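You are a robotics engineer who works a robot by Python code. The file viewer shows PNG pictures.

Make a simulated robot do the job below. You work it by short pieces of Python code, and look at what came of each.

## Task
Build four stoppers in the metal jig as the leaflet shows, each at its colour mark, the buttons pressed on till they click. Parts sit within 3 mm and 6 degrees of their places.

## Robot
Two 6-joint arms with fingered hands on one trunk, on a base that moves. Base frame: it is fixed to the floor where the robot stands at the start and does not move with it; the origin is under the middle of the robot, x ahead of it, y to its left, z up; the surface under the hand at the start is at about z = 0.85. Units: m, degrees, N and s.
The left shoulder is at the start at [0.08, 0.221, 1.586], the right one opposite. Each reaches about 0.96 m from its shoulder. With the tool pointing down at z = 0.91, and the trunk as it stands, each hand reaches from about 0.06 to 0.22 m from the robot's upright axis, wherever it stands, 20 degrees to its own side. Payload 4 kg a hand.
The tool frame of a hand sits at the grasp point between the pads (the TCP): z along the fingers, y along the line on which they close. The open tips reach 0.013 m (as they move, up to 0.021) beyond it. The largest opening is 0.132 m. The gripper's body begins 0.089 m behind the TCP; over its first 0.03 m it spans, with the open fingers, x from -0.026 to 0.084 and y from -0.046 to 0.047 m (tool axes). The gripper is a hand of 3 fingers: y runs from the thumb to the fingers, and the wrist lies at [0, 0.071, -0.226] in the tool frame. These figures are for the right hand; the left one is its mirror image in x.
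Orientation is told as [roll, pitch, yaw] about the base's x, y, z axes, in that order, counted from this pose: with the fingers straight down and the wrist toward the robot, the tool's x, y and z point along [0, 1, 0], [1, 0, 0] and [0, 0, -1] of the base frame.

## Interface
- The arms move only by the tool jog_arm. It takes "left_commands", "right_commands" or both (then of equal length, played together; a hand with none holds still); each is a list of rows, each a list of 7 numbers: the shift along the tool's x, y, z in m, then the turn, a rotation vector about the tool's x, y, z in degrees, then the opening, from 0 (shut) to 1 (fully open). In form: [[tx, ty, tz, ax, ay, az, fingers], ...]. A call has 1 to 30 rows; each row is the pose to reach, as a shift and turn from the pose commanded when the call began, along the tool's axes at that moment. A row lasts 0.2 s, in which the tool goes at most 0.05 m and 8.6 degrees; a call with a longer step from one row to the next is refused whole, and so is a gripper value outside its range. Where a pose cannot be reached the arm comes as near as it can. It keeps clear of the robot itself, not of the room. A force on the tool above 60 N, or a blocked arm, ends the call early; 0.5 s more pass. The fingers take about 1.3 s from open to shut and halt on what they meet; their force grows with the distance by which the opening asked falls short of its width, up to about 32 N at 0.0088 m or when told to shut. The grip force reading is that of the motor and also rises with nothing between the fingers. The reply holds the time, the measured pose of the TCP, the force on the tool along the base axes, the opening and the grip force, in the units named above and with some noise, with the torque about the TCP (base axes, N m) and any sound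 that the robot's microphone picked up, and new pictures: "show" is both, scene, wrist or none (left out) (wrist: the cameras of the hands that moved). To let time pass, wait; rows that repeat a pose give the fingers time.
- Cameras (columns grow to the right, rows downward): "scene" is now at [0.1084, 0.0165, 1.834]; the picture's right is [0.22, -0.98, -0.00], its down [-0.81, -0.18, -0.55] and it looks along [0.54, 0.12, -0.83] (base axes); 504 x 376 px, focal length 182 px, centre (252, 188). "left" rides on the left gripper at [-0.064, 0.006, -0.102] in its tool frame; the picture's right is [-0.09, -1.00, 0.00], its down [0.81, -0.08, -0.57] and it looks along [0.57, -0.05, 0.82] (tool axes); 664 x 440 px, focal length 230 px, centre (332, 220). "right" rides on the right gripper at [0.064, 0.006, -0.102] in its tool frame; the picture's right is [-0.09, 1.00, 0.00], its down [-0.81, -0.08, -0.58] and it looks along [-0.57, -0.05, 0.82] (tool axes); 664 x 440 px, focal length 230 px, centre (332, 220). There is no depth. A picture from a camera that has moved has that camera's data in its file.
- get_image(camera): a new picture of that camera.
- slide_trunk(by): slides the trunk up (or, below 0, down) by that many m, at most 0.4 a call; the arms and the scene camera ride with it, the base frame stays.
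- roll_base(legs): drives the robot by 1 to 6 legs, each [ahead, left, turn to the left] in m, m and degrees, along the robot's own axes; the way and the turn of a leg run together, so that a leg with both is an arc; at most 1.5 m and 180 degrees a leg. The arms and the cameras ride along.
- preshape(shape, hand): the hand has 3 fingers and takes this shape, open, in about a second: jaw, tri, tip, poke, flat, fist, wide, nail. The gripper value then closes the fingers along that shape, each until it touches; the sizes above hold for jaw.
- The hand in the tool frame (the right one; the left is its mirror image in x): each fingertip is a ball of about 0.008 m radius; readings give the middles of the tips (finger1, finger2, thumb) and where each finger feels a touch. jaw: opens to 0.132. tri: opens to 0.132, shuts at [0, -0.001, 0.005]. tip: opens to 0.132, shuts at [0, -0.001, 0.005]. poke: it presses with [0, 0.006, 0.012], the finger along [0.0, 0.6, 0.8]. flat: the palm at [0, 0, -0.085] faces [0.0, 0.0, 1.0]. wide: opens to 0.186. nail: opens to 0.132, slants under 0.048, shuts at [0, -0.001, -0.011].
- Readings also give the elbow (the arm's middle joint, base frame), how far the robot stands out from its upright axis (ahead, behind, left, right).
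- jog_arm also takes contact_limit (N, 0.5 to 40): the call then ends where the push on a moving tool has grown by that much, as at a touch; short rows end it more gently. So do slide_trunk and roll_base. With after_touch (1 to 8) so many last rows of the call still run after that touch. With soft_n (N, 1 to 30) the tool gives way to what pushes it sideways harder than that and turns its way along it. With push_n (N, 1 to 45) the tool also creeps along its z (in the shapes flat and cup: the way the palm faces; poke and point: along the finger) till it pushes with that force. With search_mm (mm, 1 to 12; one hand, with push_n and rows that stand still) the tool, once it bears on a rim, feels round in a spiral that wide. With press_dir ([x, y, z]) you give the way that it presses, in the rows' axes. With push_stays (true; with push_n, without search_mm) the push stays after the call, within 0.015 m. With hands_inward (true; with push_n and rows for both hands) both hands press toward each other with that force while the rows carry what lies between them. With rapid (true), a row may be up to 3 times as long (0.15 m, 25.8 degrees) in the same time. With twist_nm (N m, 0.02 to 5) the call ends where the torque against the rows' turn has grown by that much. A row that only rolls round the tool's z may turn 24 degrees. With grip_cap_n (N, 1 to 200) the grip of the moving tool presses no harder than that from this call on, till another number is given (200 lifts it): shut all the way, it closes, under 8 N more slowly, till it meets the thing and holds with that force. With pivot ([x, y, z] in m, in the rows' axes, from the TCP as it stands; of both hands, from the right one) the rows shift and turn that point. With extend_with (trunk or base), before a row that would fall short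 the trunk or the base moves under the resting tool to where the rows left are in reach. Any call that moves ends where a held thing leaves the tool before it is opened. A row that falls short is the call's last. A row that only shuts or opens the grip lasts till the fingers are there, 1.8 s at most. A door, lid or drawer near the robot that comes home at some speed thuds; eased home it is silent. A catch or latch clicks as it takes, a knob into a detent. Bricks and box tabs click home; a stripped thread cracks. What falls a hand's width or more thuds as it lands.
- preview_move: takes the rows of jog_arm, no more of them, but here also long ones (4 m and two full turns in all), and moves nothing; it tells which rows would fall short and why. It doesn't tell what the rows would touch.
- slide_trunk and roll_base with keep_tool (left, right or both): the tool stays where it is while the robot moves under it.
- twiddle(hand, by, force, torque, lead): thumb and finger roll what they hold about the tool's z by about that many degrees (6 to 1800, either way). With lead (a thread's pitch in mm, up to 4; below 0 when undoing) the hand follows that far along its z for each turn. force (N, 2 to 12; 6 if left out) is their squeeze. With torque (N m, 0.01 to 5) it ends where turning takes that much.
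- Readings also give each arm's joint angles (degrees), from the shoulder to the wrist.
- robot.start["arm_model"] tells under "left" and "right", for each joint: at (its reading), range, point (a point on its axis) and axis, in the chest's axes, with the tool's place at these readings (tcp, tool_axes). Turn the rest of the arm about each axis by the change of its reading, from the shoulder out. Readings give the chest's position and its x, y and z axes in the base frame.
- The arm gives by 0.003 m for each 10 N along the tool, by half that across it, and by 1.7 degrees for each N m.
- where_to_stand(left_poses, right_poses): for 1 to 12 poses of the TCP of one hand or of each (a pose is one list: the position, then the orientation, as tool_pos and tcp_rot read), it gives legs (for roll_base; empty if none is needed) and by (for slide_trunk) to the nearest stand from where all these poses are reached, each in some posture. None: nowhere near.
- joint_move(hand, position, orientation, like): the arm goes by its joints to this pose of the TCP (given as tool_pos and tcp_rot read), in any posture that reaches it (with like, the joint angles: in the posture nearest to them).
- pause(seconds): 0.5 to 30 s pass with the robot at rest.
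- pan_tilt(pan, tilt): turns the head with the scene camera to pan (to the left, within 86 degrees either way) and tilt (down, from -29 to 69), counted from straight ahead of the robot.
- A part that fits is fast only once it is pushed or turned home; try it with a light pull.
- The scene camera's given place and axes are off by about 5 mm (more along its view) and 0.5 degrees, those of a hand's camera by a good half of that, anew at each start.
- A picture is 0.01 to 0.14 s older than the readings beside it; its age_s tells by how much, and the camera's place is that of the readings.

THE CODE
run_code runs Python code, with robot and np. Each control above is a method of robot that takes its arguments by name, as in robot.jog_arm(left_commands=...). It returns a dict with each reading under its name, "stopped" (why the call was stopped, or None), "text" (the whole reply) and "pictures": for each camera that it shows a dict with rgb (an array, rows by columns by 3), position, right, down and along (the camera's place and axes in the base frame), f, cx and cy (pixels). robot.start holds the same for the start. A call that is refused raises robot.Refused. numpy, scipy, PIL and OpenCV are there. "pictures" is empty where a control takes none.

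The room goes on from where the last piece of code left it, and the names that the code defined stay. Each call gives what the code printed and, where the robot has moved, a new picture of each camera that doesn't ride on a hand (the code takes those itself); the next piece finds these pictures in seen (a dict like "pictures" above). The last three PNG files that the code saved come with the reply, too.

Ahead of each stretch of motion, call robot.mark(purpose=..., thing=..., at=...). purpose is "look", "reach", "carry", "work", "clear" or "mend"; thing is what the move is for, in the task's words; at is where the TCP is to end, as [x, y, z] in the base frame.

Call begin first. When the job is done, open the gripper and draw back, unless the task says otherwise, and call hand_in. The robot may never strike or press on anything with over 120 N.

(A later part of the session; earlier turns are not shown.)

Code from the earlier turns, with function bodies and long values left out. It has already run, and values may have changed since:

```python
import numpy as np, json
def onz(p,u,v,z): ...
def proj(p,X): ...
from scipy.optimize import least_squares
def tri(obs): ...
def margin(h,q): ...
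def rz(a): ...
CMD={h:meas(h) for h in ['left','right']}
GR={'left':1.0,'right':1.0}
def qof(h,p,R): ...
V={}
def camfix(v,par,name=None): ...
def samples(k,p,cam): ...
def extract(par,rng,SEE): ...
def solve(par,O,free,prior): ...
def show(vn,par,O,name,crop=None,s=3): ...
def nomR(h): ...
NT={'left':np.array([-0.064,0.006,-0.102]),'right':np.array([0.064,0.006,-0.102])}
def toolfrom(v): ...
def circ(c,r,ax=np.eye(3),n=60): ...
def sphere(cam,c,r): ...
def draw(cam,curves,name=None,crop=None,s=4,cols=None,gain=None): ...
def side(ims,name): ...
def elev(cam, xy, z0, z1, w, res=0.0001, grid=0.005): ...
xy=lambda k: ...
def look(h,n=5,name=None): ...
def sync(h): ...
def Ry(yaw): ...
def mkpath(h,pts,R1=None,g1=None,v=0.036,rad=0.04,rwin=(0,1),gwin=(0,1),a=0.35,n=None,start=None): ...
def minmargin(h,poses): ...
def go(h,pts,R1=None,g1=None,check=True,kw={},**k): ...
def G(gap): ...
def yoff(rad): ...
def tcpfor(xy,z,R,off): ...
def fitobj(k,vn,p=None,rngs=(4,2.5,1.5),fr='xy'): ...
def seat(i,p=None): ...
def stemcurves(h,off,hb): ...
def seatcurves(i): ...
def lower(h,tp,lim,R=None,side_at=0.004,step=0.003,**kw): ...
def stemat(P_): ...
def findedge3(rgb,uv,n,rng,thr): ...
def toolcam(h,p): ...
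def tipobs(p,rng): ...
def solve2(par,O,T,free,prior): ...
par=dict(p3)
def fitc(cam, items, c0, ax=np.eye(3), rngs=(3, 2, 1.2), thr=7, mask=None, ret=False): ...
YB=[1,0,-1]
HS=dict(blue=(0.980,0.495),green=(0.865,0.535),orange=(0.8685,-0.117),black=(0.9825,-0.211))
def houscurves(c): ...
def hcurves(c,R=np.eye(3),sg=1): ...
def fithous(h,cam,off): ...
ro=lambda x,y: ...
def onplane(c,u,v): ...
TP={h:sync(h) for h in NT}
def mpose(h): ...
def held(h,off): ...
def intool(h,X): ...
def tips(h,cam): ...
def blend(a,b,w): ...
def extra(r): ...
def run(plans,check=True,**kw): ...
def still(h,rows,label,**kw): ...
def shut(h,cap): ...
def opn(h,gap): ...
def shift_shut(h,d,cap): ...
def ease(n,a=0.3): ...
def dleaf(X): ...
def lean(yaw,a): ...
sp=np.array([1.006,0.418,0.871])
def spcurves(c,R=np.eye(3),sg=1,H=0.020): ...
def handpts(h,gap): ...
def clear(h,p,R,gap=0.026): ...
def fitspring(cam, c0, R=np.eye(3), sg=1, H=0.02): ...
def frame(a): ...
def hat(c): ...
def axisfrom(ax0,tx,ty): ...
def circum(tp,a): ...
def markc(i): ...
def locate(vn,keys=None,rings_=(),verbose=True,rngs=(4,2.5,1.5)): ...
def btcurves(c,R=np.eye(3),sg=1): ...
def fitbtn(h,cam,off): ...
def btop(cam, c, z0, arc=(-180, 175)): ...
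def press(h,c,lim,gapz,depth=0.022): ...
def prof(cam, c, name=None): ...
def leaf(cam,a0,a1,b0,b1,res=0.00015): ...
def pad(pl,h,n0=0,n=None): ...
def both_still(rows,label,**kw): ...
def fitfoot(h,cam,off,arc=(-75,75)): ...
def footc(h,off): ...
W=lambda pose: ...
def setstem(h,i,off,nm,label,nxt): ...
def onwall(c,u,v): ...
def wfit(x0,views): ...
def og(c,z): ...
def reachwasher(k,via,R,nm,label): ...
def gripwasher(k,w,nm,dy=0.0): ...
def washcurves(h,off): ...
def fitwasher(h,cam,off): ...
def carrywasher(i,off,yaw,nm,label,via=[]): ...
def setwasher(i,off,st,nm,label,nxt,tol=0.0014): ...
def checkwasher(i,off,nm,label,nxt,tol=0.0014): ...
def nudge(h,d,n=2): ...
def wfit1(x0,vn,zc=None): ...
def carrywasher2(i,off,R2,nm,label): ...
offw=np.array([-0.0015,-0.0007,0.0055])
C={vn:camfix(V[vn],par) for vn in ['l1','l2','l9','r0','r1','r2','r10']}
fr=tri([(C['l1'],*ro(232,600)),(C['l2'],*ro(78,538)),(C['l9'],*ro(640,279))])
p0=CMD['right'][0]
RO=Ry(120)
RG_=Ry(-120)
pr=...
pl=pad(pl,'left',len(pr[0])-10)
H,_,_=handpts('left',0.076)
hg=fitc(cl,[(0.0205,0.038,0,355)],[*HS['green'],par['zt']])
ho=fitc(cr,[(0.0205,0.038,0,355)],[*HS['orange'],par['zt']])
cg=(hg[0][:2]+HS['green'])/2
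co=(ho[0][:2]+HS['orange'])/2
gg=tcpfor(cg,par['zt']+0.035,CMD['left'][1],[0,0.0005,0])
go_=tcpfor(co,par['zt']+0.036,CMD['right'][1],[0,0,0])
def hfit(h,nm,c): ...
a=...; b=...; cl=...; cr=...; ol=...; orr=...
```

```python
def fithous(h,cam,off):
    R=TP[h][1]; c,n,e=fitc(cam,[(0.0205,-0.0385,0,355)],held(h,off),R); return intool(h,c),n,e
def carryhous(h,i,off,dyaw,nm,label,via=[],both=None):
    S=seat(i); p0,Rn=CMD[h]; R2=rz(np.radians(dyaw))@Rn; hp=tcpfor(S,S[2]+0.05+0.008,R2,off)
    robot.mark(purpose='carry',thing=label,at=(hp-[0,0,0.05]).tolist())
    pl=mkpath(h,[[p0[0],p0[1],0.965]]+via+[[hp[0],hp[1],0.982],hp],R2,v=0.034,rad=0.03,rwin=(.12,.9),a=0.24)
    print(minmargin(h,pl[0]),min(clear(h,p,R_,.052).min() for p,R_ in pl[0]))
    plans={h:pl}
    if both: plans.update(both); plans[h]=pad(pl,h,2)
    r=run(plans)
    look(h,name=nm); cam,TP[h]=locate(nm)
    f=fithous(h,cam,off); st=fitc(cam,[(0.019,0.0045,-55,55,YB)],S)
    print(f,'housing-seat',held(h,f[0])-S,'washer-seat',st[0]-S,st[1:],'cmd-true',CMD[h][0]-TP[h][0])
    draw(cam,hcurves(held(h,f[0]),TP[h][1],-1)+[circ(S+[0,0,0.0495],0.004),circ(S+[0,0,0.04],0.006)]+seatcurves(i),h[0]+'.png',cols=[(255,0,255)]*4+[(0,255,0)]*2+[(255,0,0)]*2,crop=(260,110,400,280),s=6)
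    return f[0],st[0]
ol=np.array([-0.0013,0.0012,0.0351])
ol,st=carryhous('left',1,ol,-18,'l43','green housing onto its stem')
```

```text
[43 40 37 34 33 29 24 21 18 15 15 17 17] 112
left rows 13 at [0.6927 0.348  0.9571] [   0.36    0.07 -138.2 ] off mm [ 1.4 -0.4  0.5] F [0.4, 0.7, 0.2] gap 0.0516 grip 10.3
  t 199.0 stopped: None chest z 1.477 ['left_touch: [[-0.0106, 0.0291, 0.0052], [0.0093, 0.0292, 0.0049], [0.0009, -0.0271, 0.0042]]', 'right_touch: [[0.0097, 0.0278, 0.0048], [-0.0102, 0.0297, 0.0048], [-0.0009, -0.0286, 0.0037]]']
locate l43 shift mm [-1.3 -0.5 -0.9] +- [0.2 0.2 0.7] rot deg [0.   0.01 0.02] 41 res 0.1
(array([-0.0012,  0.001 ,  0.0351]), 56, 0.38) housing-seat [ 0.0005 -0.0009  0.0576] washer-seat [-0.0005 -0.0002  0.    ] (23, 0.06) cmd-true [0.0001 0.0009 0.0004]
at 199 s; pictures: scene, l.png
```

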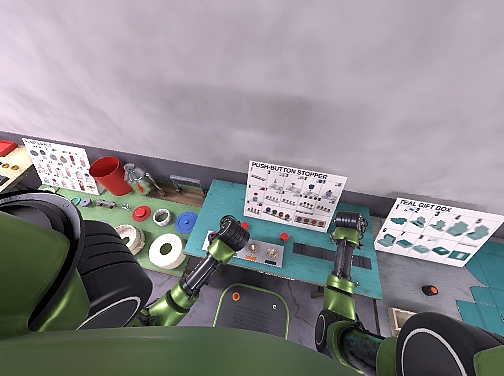

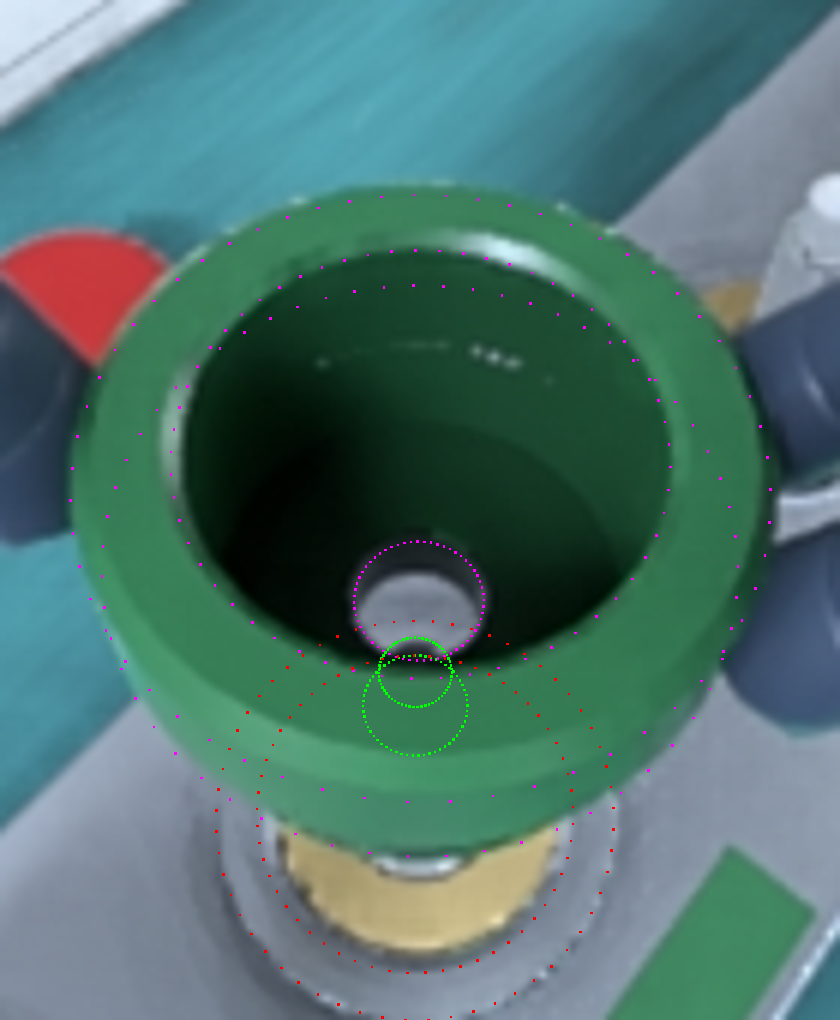

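```python
def sethous(h,i,off,st,nm,label,nxt,bias=(0,0)):
    S=seat(i); c=blend(CMD[h],TP[h],0.35); CMD[h]=(np.r_[c[0][:2],CMD[h][0][2]],CMD[h][1])
    tp=tcpfor(st[:2]+bias,S[2]+0.004,CMD[h][1],off); xyc=tp[:2].copy()
    p0,Rn=CMD[h]; zb=held(h,off)[2]-S[2]; H=p0[2]-tp[2]
    ds=[]; d=0
    while d<H-1e-6:
        hgt=zb-d; d=min(H,d+(0.003 if hgt>0.036 else 0.005 if hgt>0.016 else 0.002)); ds.append(d)
    poses=[(np.r_[p0[:2]+(xyc-p0[:2])*min(1,d/0.005),p0[2]-d],Rn) for d in ds]
    r=run({h:(poses,[GR[h]]*len(poses))},contact_limit=3)
    look(h,name=nm+'a'); cam,TP[h]=locate(nm+'a')
    if r['stopped']: CMD[h]=(TP[h][0].copy(),Rn)
    f=fithous(h,cam,off); e=held(h,f[0])-S; print(f,'housing-seat',e,'tip',fitc(cam,[(0.0039,0.0495,0,355)],S)[0]-S)
    kw=dict(crop=(260,130,400,290),s=5,cols=[(255,0,255)]*4+[(0,255,0)]*2)
    ims=[draw(cam,hcurves(held(h,f[0]),TP[h][1],-1)+[circ(S+[0,0,0.0495],0.004)],None,**kw)]
    if e[2]<0.0105:
        robot.mark(purpose='clear',thing=label,at=nxt)
        r=opn(h,0.071); look(h,name=nm+'b'); cam,TP[h]=locate(nm+'b')
        g=fitc(cam,[(0.0205,0.047,0,355)],S); print('rim',g[0]-S,'tip',fitc(cam,[(0.0039,0.0495,0,355)],S)[0]-S)
        ims.append(draw(cam,hcurves(S+[0,0,0.0088])+[circ(S+[0,0,0.0495],0.004)],None,**kw))
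    side(ims,h[0]+'.png')
sethous('left',1,ol,st,'l44','green housing',[0.69,0.349,0.96])
```

```text
left rows 18 at [0.6906 0.3469 0.9096] [   0.43    0.04 -138.1 ] off mm [ 0.1 -1.2  7. ] F [0.2, 1.0, 0.3] gap 0.0516 grip 9.8
  t 202.8 stopped: stopped in row 17 (left hand): the force on the tool changed by as much as was asked; the  chest z 1.477 ['left_touch: [[-0.0098, 0.0276, 0.0049], [0.0091, 0.0293, 0.0047], [0.0008, -0.0276, 0.0046]]', 'right_touch: [[0.0102, 0.0279, 0.0046], [-0.0106, 0.0293, 0.005], [-0.0008, -0.0286, 0.0039]]']
locate l44a shift mm [ 0.1  0.5 -1.1] +- [0.1 0.2 0.5] rot deg [ 0.01 -0.   -0.  ] 37 res 0.13
(array([-0.0008,  0.0006,  0.0351]), 58, 0.49) housing-seat [ 0.0002 -0.0011  0.0098] tip [ 0.0006 -0.0009  0.    ]
open [0.6903 0.3469 0.9092] off mm [-0.3 -0.5  0.7] gap 0.0694 grip 0.0 F [-0.6, 0.0, -0.4] tips [[-0.0117, 0.0418, 0.0049], [0.012, 0.0429, 0.0057], [-0.0003, -0.0439, 0.0049]] None ['right_touch: [[0.0096, 0.0283, 0.0044], [-0.0106, 0.0287, 0.0054], [-0.0012, -0.0283, 0.0036]]']
locate l44b shift mm [ 0.1  0.5 -1.1] +- [0.1 0.2 0.4] rot deg [ 0.02 -0.   -0.  ] 38 res 0.12
rim [ 0.0002 -0.0016  0.    ] tip [ 0.0004 -0.0007  0.    ]
at 204 s; pictures: scene, l.png
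```

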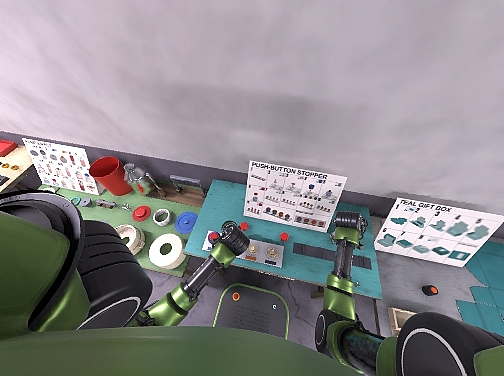

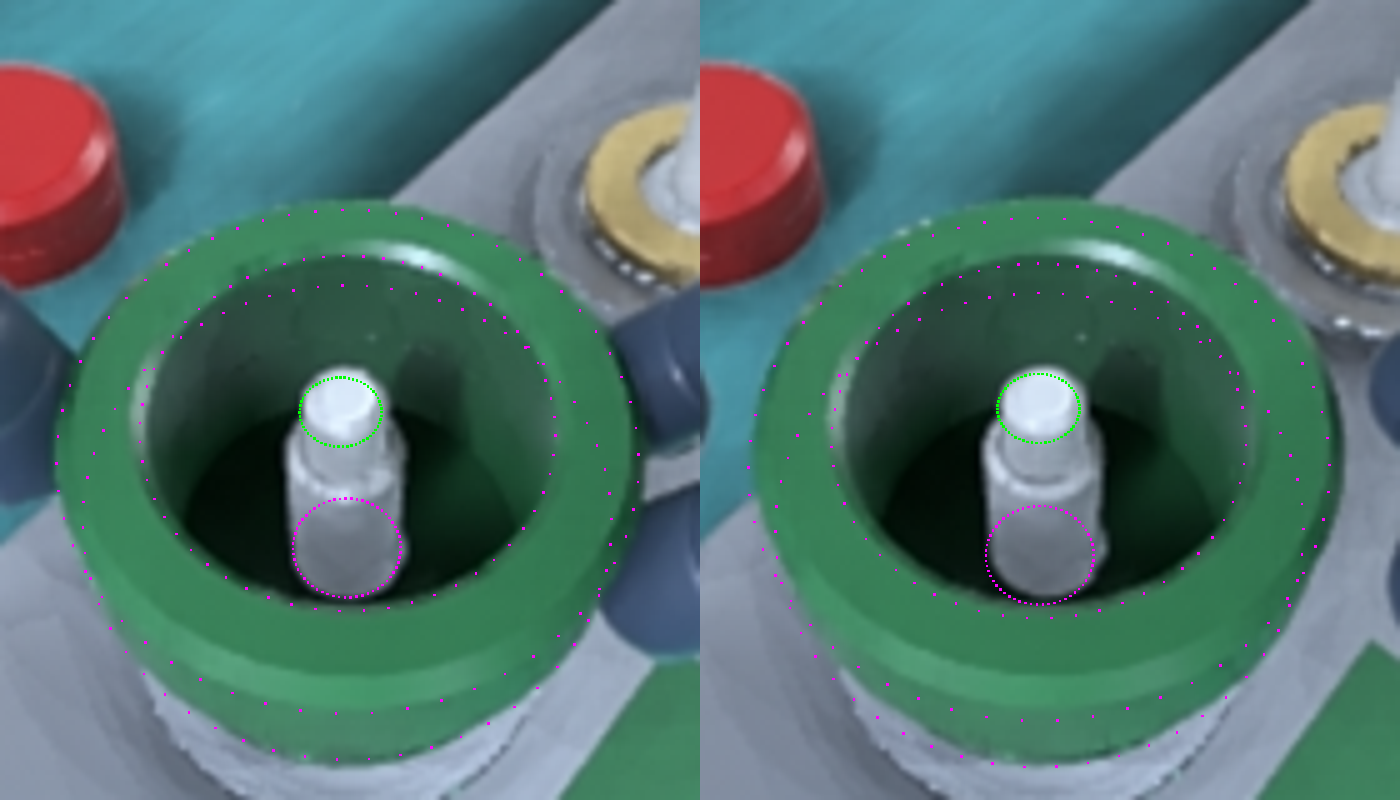

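```python
p0=CMD['left'][0]
pl=mkpath('left',[[p0[0],p0[1],0.975],[0.77,0.61,0.98]],Ry(-118),G(0.056),rad=0.03,rwin=(.25,1),gwin=(.3,1))
orr=np.array([-0.001,-0.0002,0.0342])
orr,st=carryhous('right',2,orr,58,'r47','orange housing onto its stem',via=[[0.80,-0.03,0.98]],both={'left':pl})
```

```text
[37 35 31 28 27 24 21 20 19 19 20 21 22 23 23 22 24 25 25] 39
right rows 21 at [0.6984 0.2579 0.9552] [  0.27  -0.02 178.16] off mm [-0.8 -0.  -0.5] F [0.8, 0.4, -0.2] gap 0.0507 grip 10.0
left rows 21 at [0.7708 0.6117 0.9806] [  -0.14   -0.26 -118.17] off mm [0.8 1.7 0.6] F [0.2, -0.1, -0.1] gap 0.0563 grip 0.0
  t 208.5 stopped: None chest z 1.4772 ['right_touch: [[0.0097, 0.0278, 0.0049], [-0.0108, 0.0284, 0.0055], [-0.0018, -0.0272, 0.0039]]']
locate r47 shift mm [ 0.   0.6 -1. ] +- [0.2 0.2 0.5] rot deg [-0.02 -0.01  0.03] 90 res 0.24
(array([-0.0017,  0.0007,  0.0342]), 56, 0.25) housing-seat [-0.0017  0.0012  0.0565] washer-seat [ 0.0005 -0.0003  0.    ] (23, 0.09) cmd-true [ 0.0007 -0.0005  0.0015]
at 208 s; pictures: scene, r.png
```

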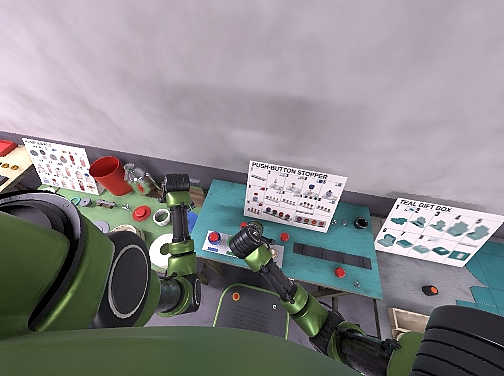

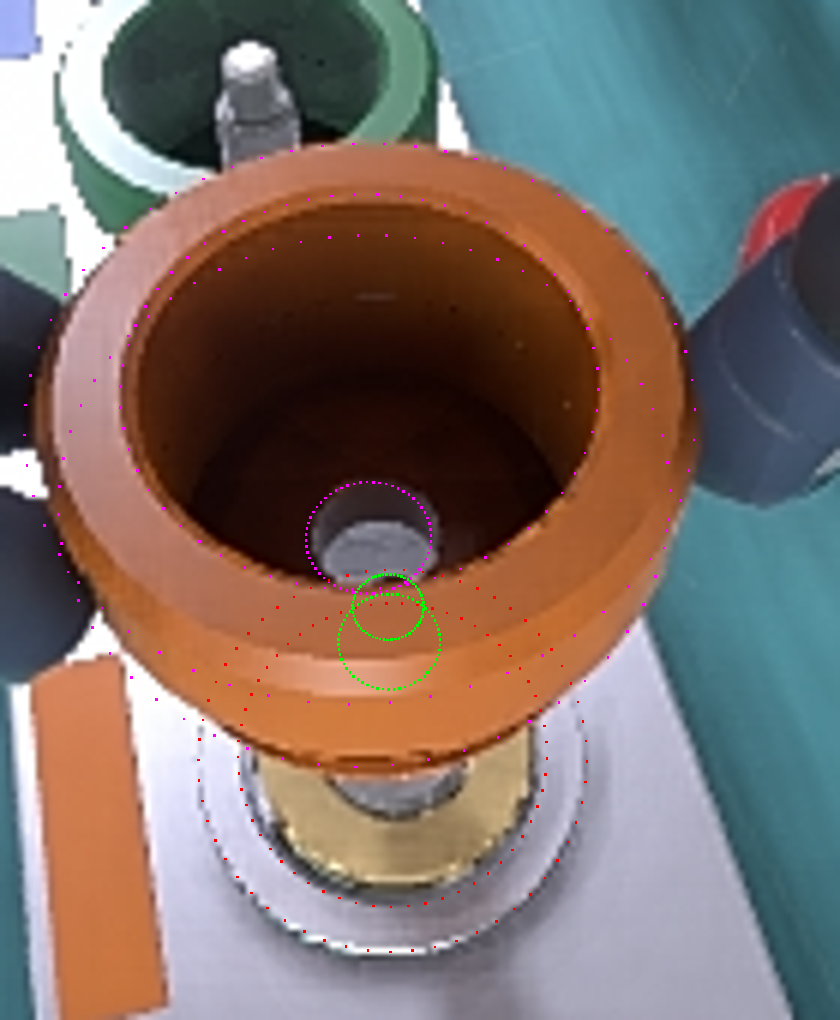

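```python
orr=np.array([-0.0015,0.0,0.0342])
sethous('right',2,orr,st,'r48','orange housing',[0.70,0.259,0.96],bias=(-0.0007,0.0003))
```

```text
right rows 18 at [0.6998 0.2573 0.911 ] [  0.34  -0.02 178.23] off mm [ 0.6 -0.1  9.3] F [-0.6, 0.1, 1.6] gap 0.0506 grip 9.9
  t 212.2 stopped: stopped in row 16 (right hand): the force on the tool changed by as much as was asked; the chest z 1.4772 ['right_touch: [[0.0103, 0.028, 0.0045], [-0.0109, 0.0291, 0.0058], [-0.0009, -0.0273, 0.0034]]']
locate r48a shift mm [ 0.6  0.4 -1.4] +- [0.1 0.2 0.4] rot deg [-0.02 -0.01 -0.03] 86 res 0.25
(array([-0.0018,  0.0007,  0.0342]), 58, 0.36) housing-seat [0.0002 0.0005 0.0119] tip [0.0006 0.0011 0.    ]
at 212 s; pictures: scene, r.png
```

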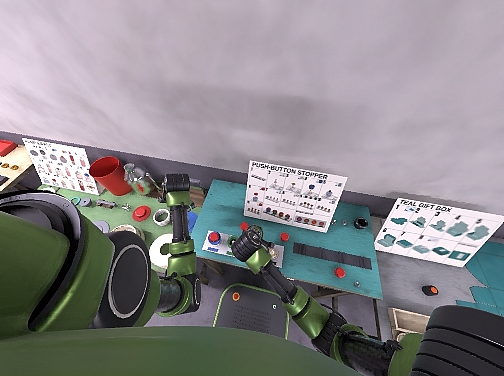

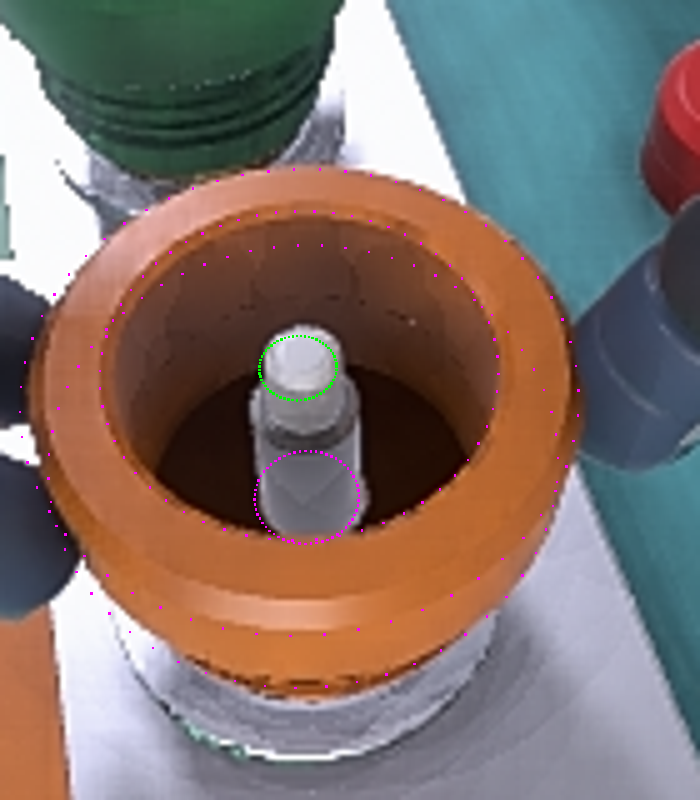

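```python
S=seat(2); robot.mark(purpose='clear',thing='orange housing',at=[0.70,0.259,0.96])
r=opn('right',0.071); look('right',name='r49'); cam,TP['right']=locate('r49')
g=fitc(cam,[(0.0205,0.047,-80,80),(0.0205,0.047,130,230)],S); print('rim',g[0]-S,'tip',fitc(cam,[(0.0039,0.0495,0,355)],S)[0]-S)
print('green rim',fitc(cam,[(0.0205,0.047,0,355)],seat(1))[0]-seat(1))
draw(cam,hcurves(S+[0,0,0.0088])+[circ(S+[0,0,0.0495],0.004)],'r.png',crop=(260,130,400,290),s=6,cols=[(255,0,255)]*4+[(0,255,0)]*2)
HS['black']=(0.983,-0.211)
for a in [0,5]:
  for yaw in range(95,151,10):
    R=lean(yaw,-a); p=tcpfor(HS['black'],par['zt']+0.036,R,[0,0,0]); q=qof('right',p,R)
    print(a,yaw,clear('right',p,R,0.072),None if q is None else round(margin('right',q)))
C={vn:camfix(V[vn],par) for vn in ['r0','r1','r2']}
print('neighbour leaflet',tri([(C['r1'],*ro(957,664)),(C['r2'],*ro(1043,582))]),tri([(C['r0'],1155/2,483/2),(C['r1'],*ro(1128,335))]), onz(C['r1'],*ro(957,664),0.76),onz(C['r1'],*ro(1128,335),1.02))
```

```text
open [0.6998 0.2578 0.9106] off mm [-0.6  0.1  1. ] gap 0.0704 grip 0.0 F [-0.9, 0.1, 0.2] tips [[0.0126, 0.0425, 0.0048], [-0.0114, 0.043, 0.0046], [0.0001, -0.0451, 0.0041]] None []
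locate r49 shift mm [-0.2 -1.  -1.4] +- [0.1 0.2 0.3] rot deg [-0.04 -0.01 -0.03] 101 res 0.25
rim [0.0006 0.0016 0.    ] tip [0.0003 0.0006 0.    ]
green rim [-0.0008  0.0024  0.    ]
0 95 [ 92 110  41 100  99  61] 34
0 105 [ 94 106  48 105  94  73] 40
0 115 [ 92 104  57  96  87  84] 45
0 125 [ 93 103  68  88  81  84] 40
0 135 [ 95 104  79  80  77  84] 28
0 145 [100 107  91  74  74  84] 15
5 95 [ 92 109  51 103 107  80] 37
5 105 [ 94 107  62 108 101  93] 43
5 115 [ 93 106  73  99  94  96] 48
5 125 [ 94 107  85  91  88  95] 39
5 135 [ 97 109  97  83  83  94] 27
5 145 [102 113 109  75  79  92] 14
neighbour leaflet (array([ 0.8576, -0.2432,  0.9332]), [[7.5, 6.9], [-12.3, -8.7]]) (array([ 0.6297, -0.0327,  1.266 ]), [[-86.8, -142.5], [-251.5, 107.1]]) [ 0.9216 -0.3323  0.76  ] [ 1.0992 -0.3082  1.02  ]
at 213 s; pictures: scene, r.png
```

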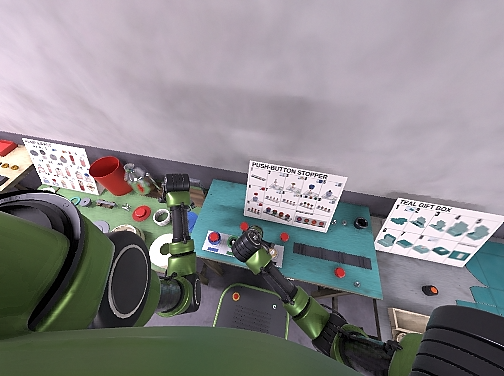

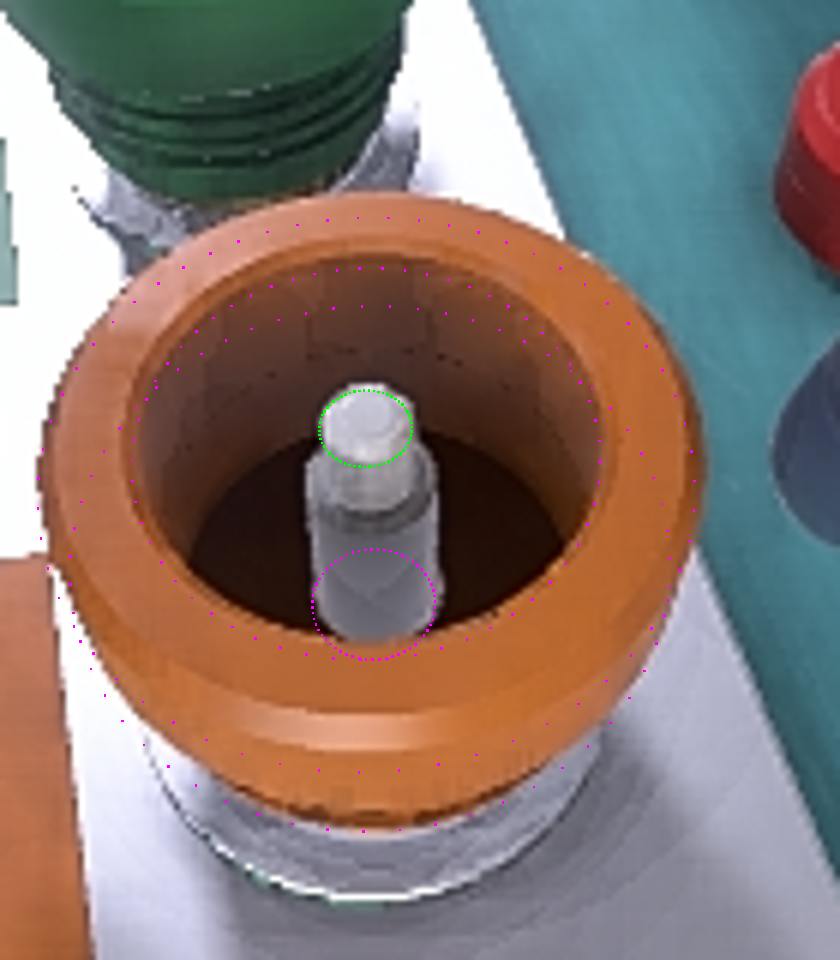

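```python
p0=CMD['right'][0]; RK=Ry(130); gk=tcpfor(HS['black'],par['zt']+0.036,RK,[0,0,0])
pr=mkpath('right',[[p0[0],p0[1],0.965],[0.84,-0.10,0.972],gk+[0,0,0.08],gk+[0,0,0.035]],RK,G(0.076),v=0.038,rad=0.03,rwin=(.1,.85),gwin=(.2,.8),a=0.2)
print(minmargin('right',pr[0]),min(clear('right',p,R_,.076).min() for p,R_ in pr[0]))
robot.mark(purpose='reach',thing='black housing',at=gk.tolist())
r=run({'right':pr})
cam=look('right',name='r50')
def fitblack(cam,c,R=np.eye(3),sg=1):
    # the black housing shows best by its outline
    A=R@np.diag([1,sg,sg]); W_=[-.33,-.33,-.33]
    return fitc(cam,[(0.0272,0.0395,140,220,W_),(0.029,0.037,65,125,W_),(0.029,0.037,-125,-65,W_),(0.0205,0.0385,0,355)],c,A,thr=4)
hk=fitblack(cam,[*HS['black'],par['zt']]); print(hk,fitc(cam,[(0.0205,0.038,0,355)],[*HS['black'],par['zt']],thr=3))
draw(cam,hcurves(hk[0])+tips('right',cam),'r.png',crop=(220,90,440,260),s=5,gain=(0,160))
```

```text
[30 28 25 25 25 23 22 21 21 21 22 23 26 26 28 29 29 29 30 31 31] 70
right rows 21 at [ 0.982  -0.2117  0.9207] [  0.06  -0.31 129.95] off mm [-1.  -0.7 -2.1] F [-0.1, 0.3, -0.3] gap 0.0742 grip 0.0
  t 218.1 stopped: None chest z 1.4777 []
(array([ 0.984 , -0.2089,  0.8518]), 105, 0.38) (array([ 0.984 , -0.2086,  0.8518]), 71, 0.27)
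at 218 s; pictures: scene, r.png
```

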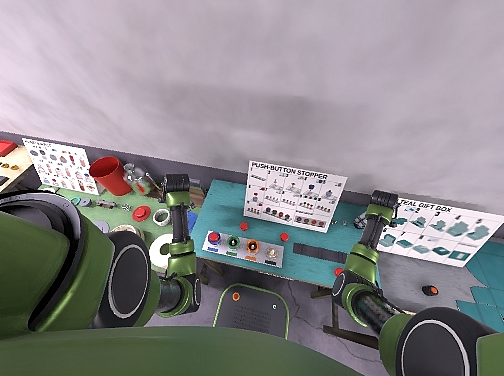

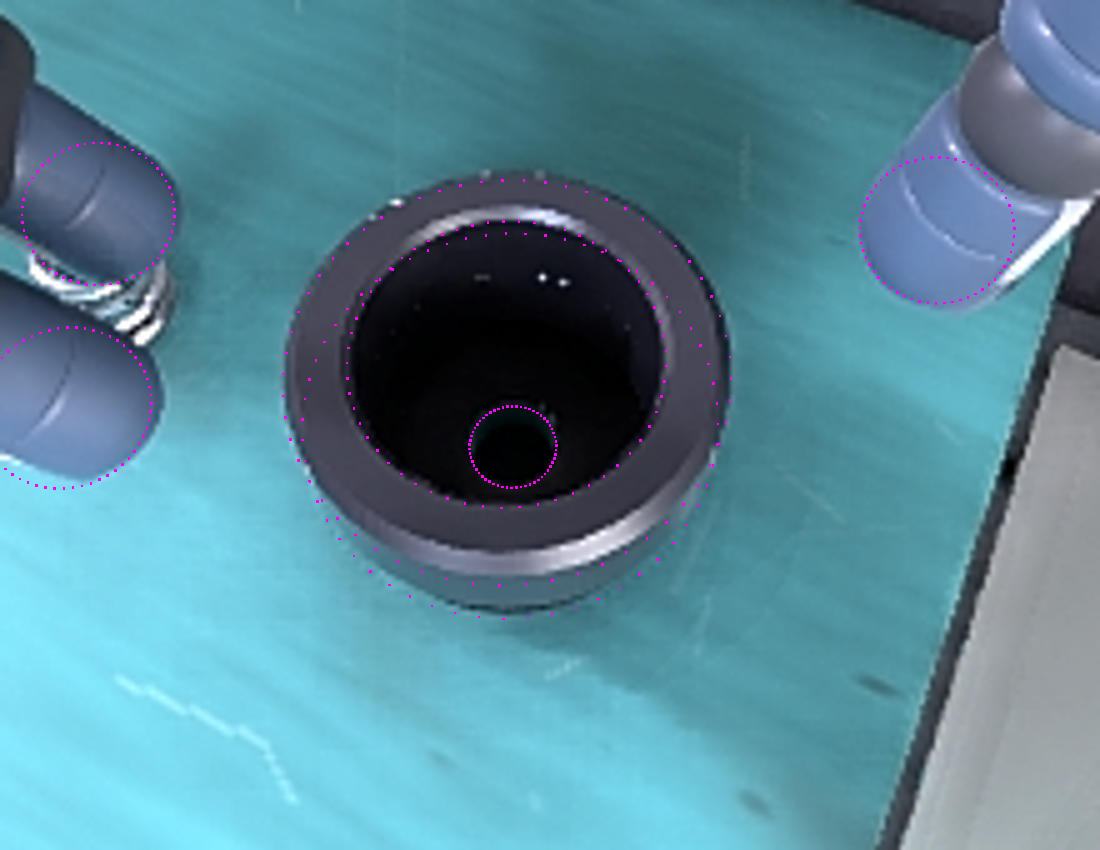

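```python
CMD['right']=blend(CMD['right'],TP['right'],0.4)
ck=hk[0][:2]*0.65+np.array(HS['black'])*0.35
gk=tcpfor(ck,par['zt']+0.036,CMD['right'][1],[0,0,0])
r=go('right',[gk],None,G(0.069),n=5)
cam=look('right',name='r51'); b=fitc(cam,[(0.0205,0.0385,0,355)],[*ck,par['zt']],thr=3); orr=intool('right',b[0]); print(b,orr)
if np.abs(orr[:2]).max()<0.003:
    r=shut('right',10); cam=look('right',name='r52'); b=fitc(cam,[(0.0205,0.0385,0,355)],b[0],thr=3); orr=intool('right',b[0]); print(b,orr)
draw(cam,hcurves(b[0])+tips('right',cam),'r.png',crop=(240,130,420,290),s=5,gain=(0,160))
```

```text
right rows 5 at [ 0.9821 -0.2114  0.8876] [  0.08  -0.21 129.94] off mm [-1.5 -1.8 -0.2] F [-0.2, 0.4, 0.1] gap 0.0689 grip 0.1
  t 219.5 stopped: None chest z 1.4777 []
(array([ 0.984 , -0.21  ,  0.8518]), 68, 0.22) [-0.0024 -0.0003  0.0358]
shut [ 0.9824 -0.2115  0.8879] off mm [-1.  -1.6  0.1] gap 0.0515 grip 10.2 F [-1.2, -0.3, 0.2] tips [[0.0123, 0.0324, 0.0055], [-0.0119, 0.0349, 0.0043], [0.0, -0.0336, 0.0037]] None ['right_touch: [[0.0104, 0.0269, 0.0045], [-0.0105, 0.029, 0.0055], [-0.0003, -0.0268, 0.0042]]']
(array([ 0.9842, -0.21  ,  0.8518]), 67, 0.27) [-0.0024 -0.0002  0.0361]
at 221 s; pictures: scene, r.png
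```

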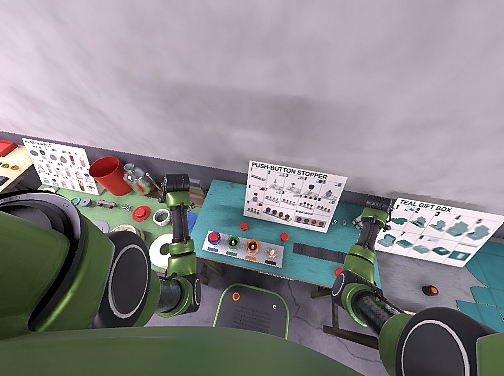

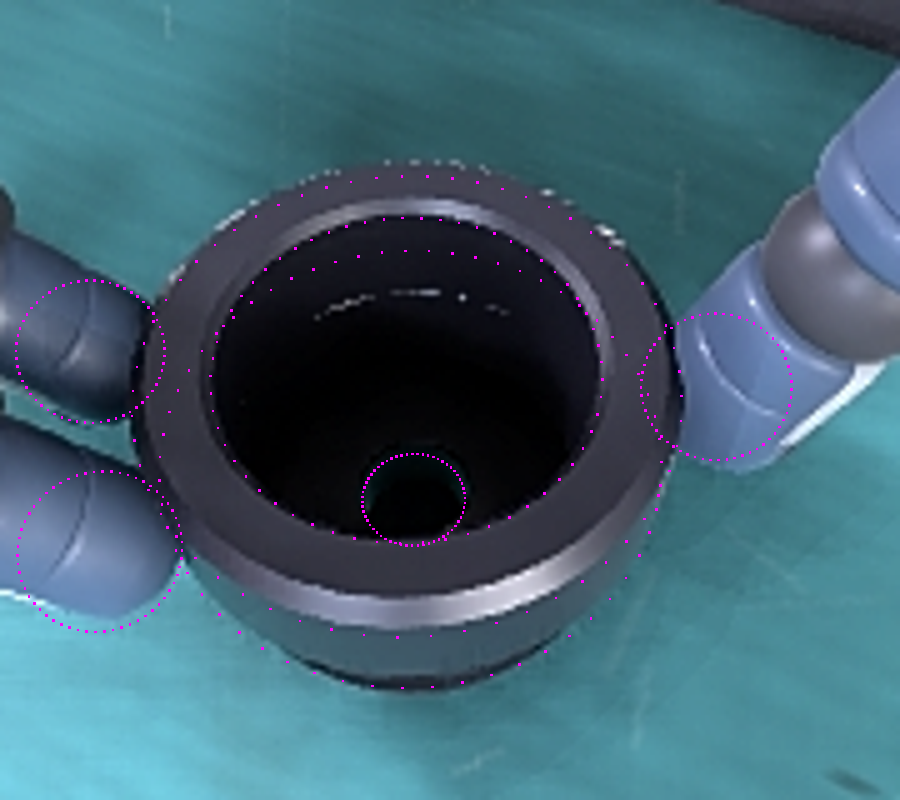

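```python
h='right'; S=seat(3); p0,Rn=CMD[h]; R2=rz(np.radians(38))@Rn; hp=tcpfor(S,S[2]+0.058,R2,orr)
pl=mkpath(h,[[p0[0],p0[1],0.965],[0.84,-0.10,0.98],[hp[0],hp[1],0.982],hp],R2,v=0.034,rad=0.03,rwin=(.12,.9),a=0.24)
cl=np.array([clear(h,p,R_,.052) for p,R_ in pl[0]]); print(cl.min(0),len(pl[0]),minmargin(h,pl[0]),hp)
if cl.min()>12:
    orr,st=carryhous('right',3,orr,38,'r53','black housing onto its stem',via=[[0.84,-0.10,0.98]])
```

```text
[ 77 101  75  86  78  84] 21 [34 33 31 29 26 24 23 22 22 22 20 19 18 17 17 18 19 20 23 24 24] [0.7088 0.1669 0.9576]
[34 33 31 29 26 24 23 22 22 22 20 19 18 17 17 18 19 20 23 24 24] 75
right rows 21 at [0.7084 0.167  0.9562] [  0.07  -0.16 168.05] off mm [-0.4  0.1 -1.4] F [-1.4, -0.1, -1.1] gap 0.0504 grip 9.8
  t 225.5 stopped: None chest z 1.4781 ['right_touch: [[0.01, 0.0277, 0.0049], [-0.011, 0.0291, 0.0045], [-0.0012, -0.0272, 0.0042]]']
locate r53 shift mm [-0.4  0.8 -0.5] +- [0.2 0.3 0.6] rot deg [-0.    0.   -0.03] 95 res 0.13
(array([-0.0029,  0.0009,  0.0361]), 58, 0.38) housing-seat [-0.0017  0.0016  0.0561] washer-seat [ 0.0002 -0.      0.    ] (23, 0.08) cmd-true [ 0.0007 -0.0009  0.0017]
at 226 s; pictures: scene, r.png
```

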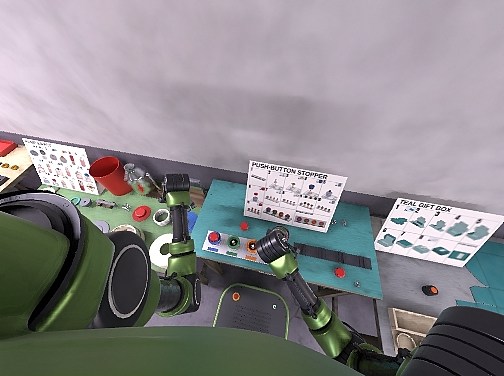

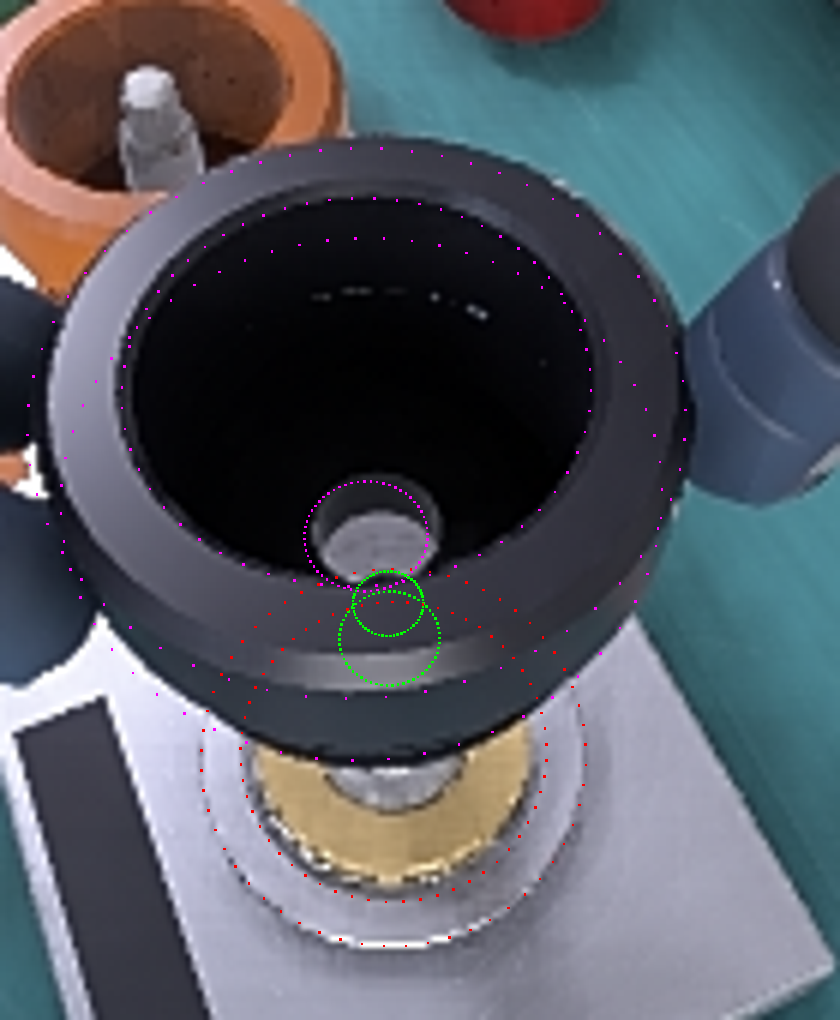

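```python
cam,_=locate('r53'); R=TP[h][1]
o0=np.array([-0.0024,-0.0002,0.0361])
for it in ([(0.0205,-0.0385,0,355)],[(0.0205,-0.0385,0,355),(0.0075,-0.003,100,260)]):
    c,n,e=fitc(cam,it,held(h,o0),R,thr=3,rngs=(2,1.5,1.2)); print(intool(h,c),n,e)
draw(cam,hcurves(held(h,o0),R,-1),'r.png',crop=(260,110,400,280),s=6,gain=(0,140))
```

```text
locate r53 shift mm [-0.4  0.8 -0.5] +- [0.2 0.3 0.6] rot deg [-0.    0.   -0.03] 95 res 0.13
[-0.003   0.0007  0.0361] 57 0.37
[-0.0029  0.0008  0.0361] 71 0.41
at 226 s; pictures: r.png
```

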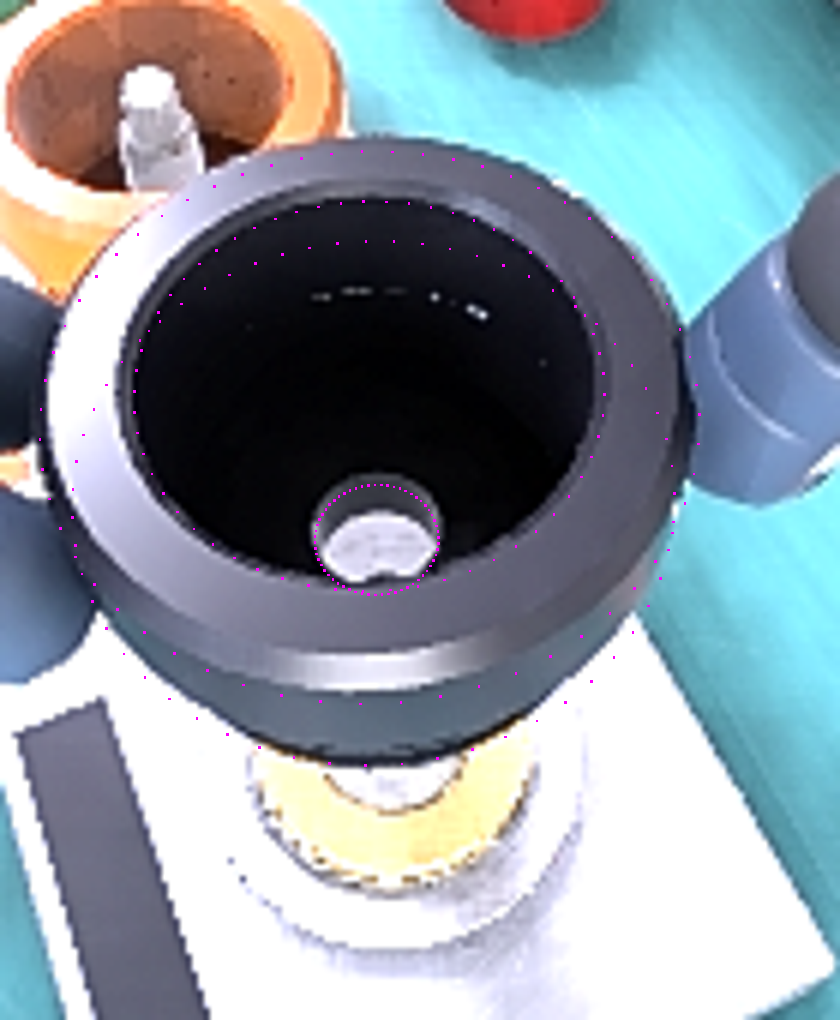

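```python
ims=[]
for nm in ['r47','r49','r50','r51']:
    cm_,tp_=locate(nm) if nm in ('r47',) else (camfix(V[nm],par),None)
    ims.append(draw(cm_,[np.array([[0.7,0.2,0.85]])],None,crop=(240,90,420,290),s=3))
side(ims,'r.png')
cam,_=locate('r53')
# hand-read points (6x crop, rotated by 180)
def px(x,y,crop=(260,110,400,280),s=6): return np.array([crop[2]-x/s,crop[3]-y/s])
obs={'boreL':px(128,392),'boreR':px(598,385),'boreTop':px(365,197),'boreBot':px(365,582),'holeL':px(311,533),'holeR':px(442,530),'holeTop':px(377,475),'outL':px(40,420),'outR':px(694,420),'outTop':px(372,136)}
def ext(o,rr,z):
    uv=proj(cam,circ(held(h,o)-R[:,2]*z,rr,R)); return uv[:,0].max(),uv[:,0].min(),uv[:,1].max(),uv[:,1].min()
def res(x):
    o=x[:3]; b_=ext(o,x[3],0.0385); h_=ext(o,x[4],0.008)
    return [b_[0]-obs['boreL'][0],b_[1]-obs['boreR'][0],b_[2]-obs['boreTop'][1],b_[3]-obs['boreBot'][1],h_[0]-obs['holeL'][0],h_[1]-obs['holeR'][0],h_[2]-obs['holeTop'][1],(x[3]-0.0205)/0.0002,(x[4]-0.0068)/0.0005]
s_=least_squares(res,[-0.0024,0,0.036,0.0205,0.0068],x_scale=1e-3); print(s_.x,s_.fun)
```

```text
locate r47 shift mm [ 0.   0.6 -1. ] +- [0.2 0.2 0.5] rot deg [-0.02 -0.01  0.03] 90 res 0.24
locate r53 shift mm [-0.4  0.8 -0.5] +- [0.2 0.3 0.6] rot deg [-0.    0.   -0.03] 95 res 0.13
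[-0.0033  0.0001  0.0366  0.0205  0.0069] [-0.5466 -0.2798  0.2893  0.0283  0.4858  0.5171 -0.3652  0.0383  0.2654]
at 226 s; pictures: none, as the robot has not moved
```

```python
orr=np.array([-0.0029,0.0003,0.0361])
print(held(h,orr)-seat(3), CMD[h][0], TP[h][0])
sethous('right',3,orr,st,'r54','black housing',[0.72,0.15,0.97],bias=(-0.0002,0.0001))
```

```text
[-0.0012  0.0014  0.0561] [0.7088 0.167  0.9574] [0.708  0.1678 0.9557]
right rows 18 at [0.709  0.1672 0.9106] [  0.08  -0.23 167.95] off mm [-0.2  0.7  7. ] F [0.1, 0.0, 0.8] gap 0.0504 grip 10.1
  t 229.2 stopped: stopped in row 16 (right hand): the force on the tool changed by as much as was asked; the chest z 1.4781 ['right_touch: [[0.0105, 0.0262, 0.0048], [-0.0117, 0.0293, 0.0057], [-0.0008, -0.0277, 0.0043]]']
locate r54a shift mm [ 0.3 -0.4 -1.2] +- [0.2 0.3 0.5] rot deg [ 0.   -0.01  0.06] 74 res 0.16
(array([-0.0032,  0.0001,  0.0361]), 50, 0.36) housing-seat [0.0003 0.0007 0.0097] tip [0.0007 0.0006 0.    ]
open [0.709  0.1649 0.911 ] off mm [-0.2 -1.9  1.7] gap 0.0706 grip 0.1 F [0.3, -0.1, 0.2] tips [[0.0121, 0.0428, 0.0046], [-0.0127, 0.0428, 0.0054], [-0.0011, -0.045, 0.0045]] None []
locate r54b shift mm [ 0.4  1.1 -1.9] +- [0.1 0.3 0.5] rot deg [ 0.02 -0.    0.06] 91 res 0.24
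rim [0.0013 0.0011 0.    ] tip [0.0003 0.0005 0.    ]
at 230 s; pictures: scene, r.png
```

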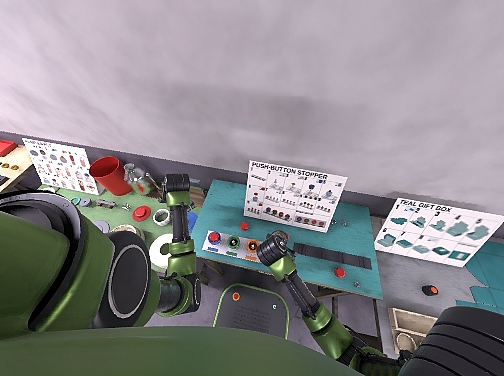

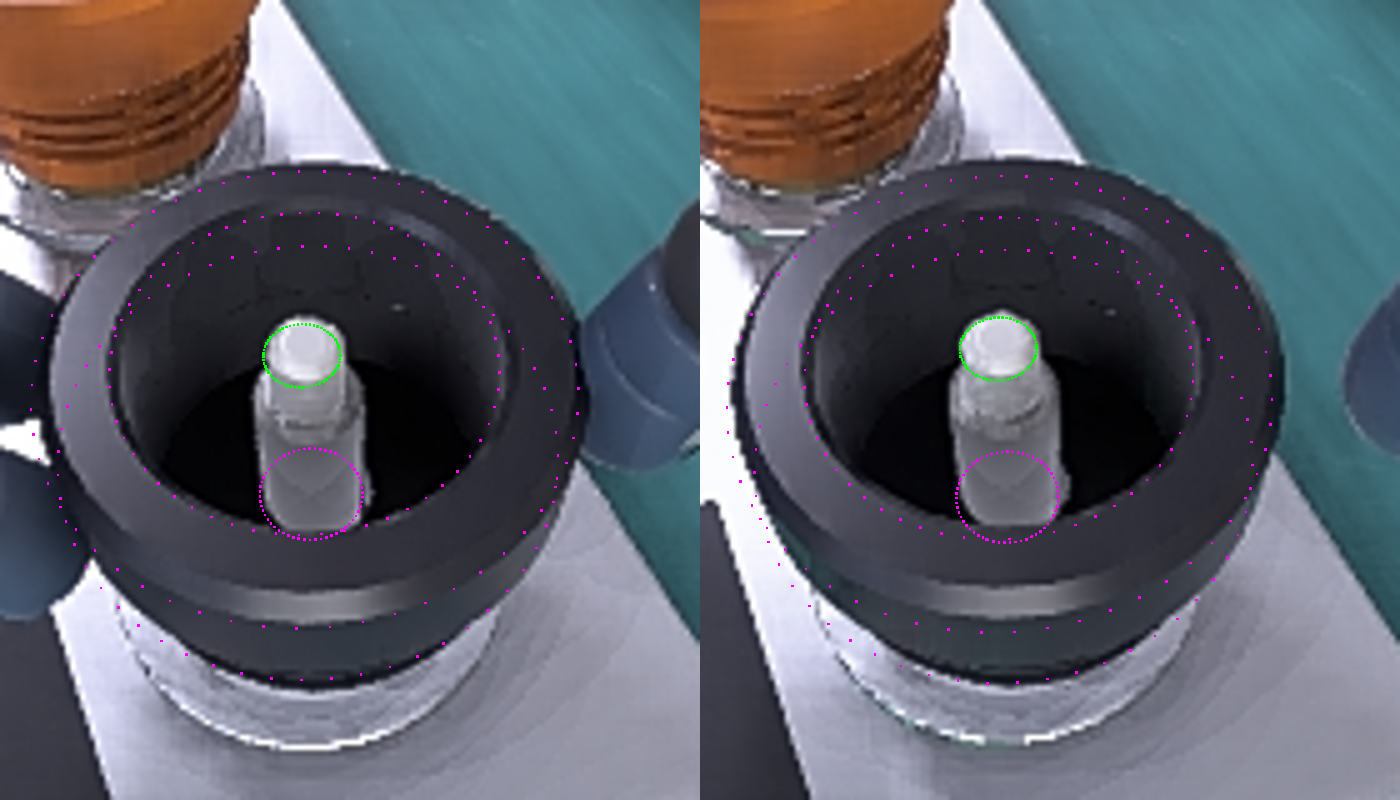

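```python
sp={'a':np.array([0.955,-0.089,zt]),'b':np.array([0.970,-0.138,zt]),'c':np.array([0.70,-0.21,zt])}
for k,c0 in sp.items():
    out=[]
    for nm,v in V.items():
        cm_=camfix(v,par); d=(c0-cm_['position']); z=d@cm_['along']
        if z<0.05: continue
        uv=proj(cm_,c0[None]+[0,0,0.01])[0]
        if 10<uv[0]<654 and 10<uv[1]<430: out.append((round(float(np.linalg.norm(d)),2),nm,uv.round().astype(int).tolist()))
    print(k,sorted(out)[:8])
```

```text
Traceback (most recent call last):
  File "code110", line 1, in <module>
    sp={'a':np.array([0.955,-0.089,zt]),'b':np.array([0.970,-0.138,zt]),'c':np.array([0.70,-0.21,zt])}
                                   ^^
NameError: name 'zt' is not defined
at 230 s; pictures: none, as the robot has not moved
```

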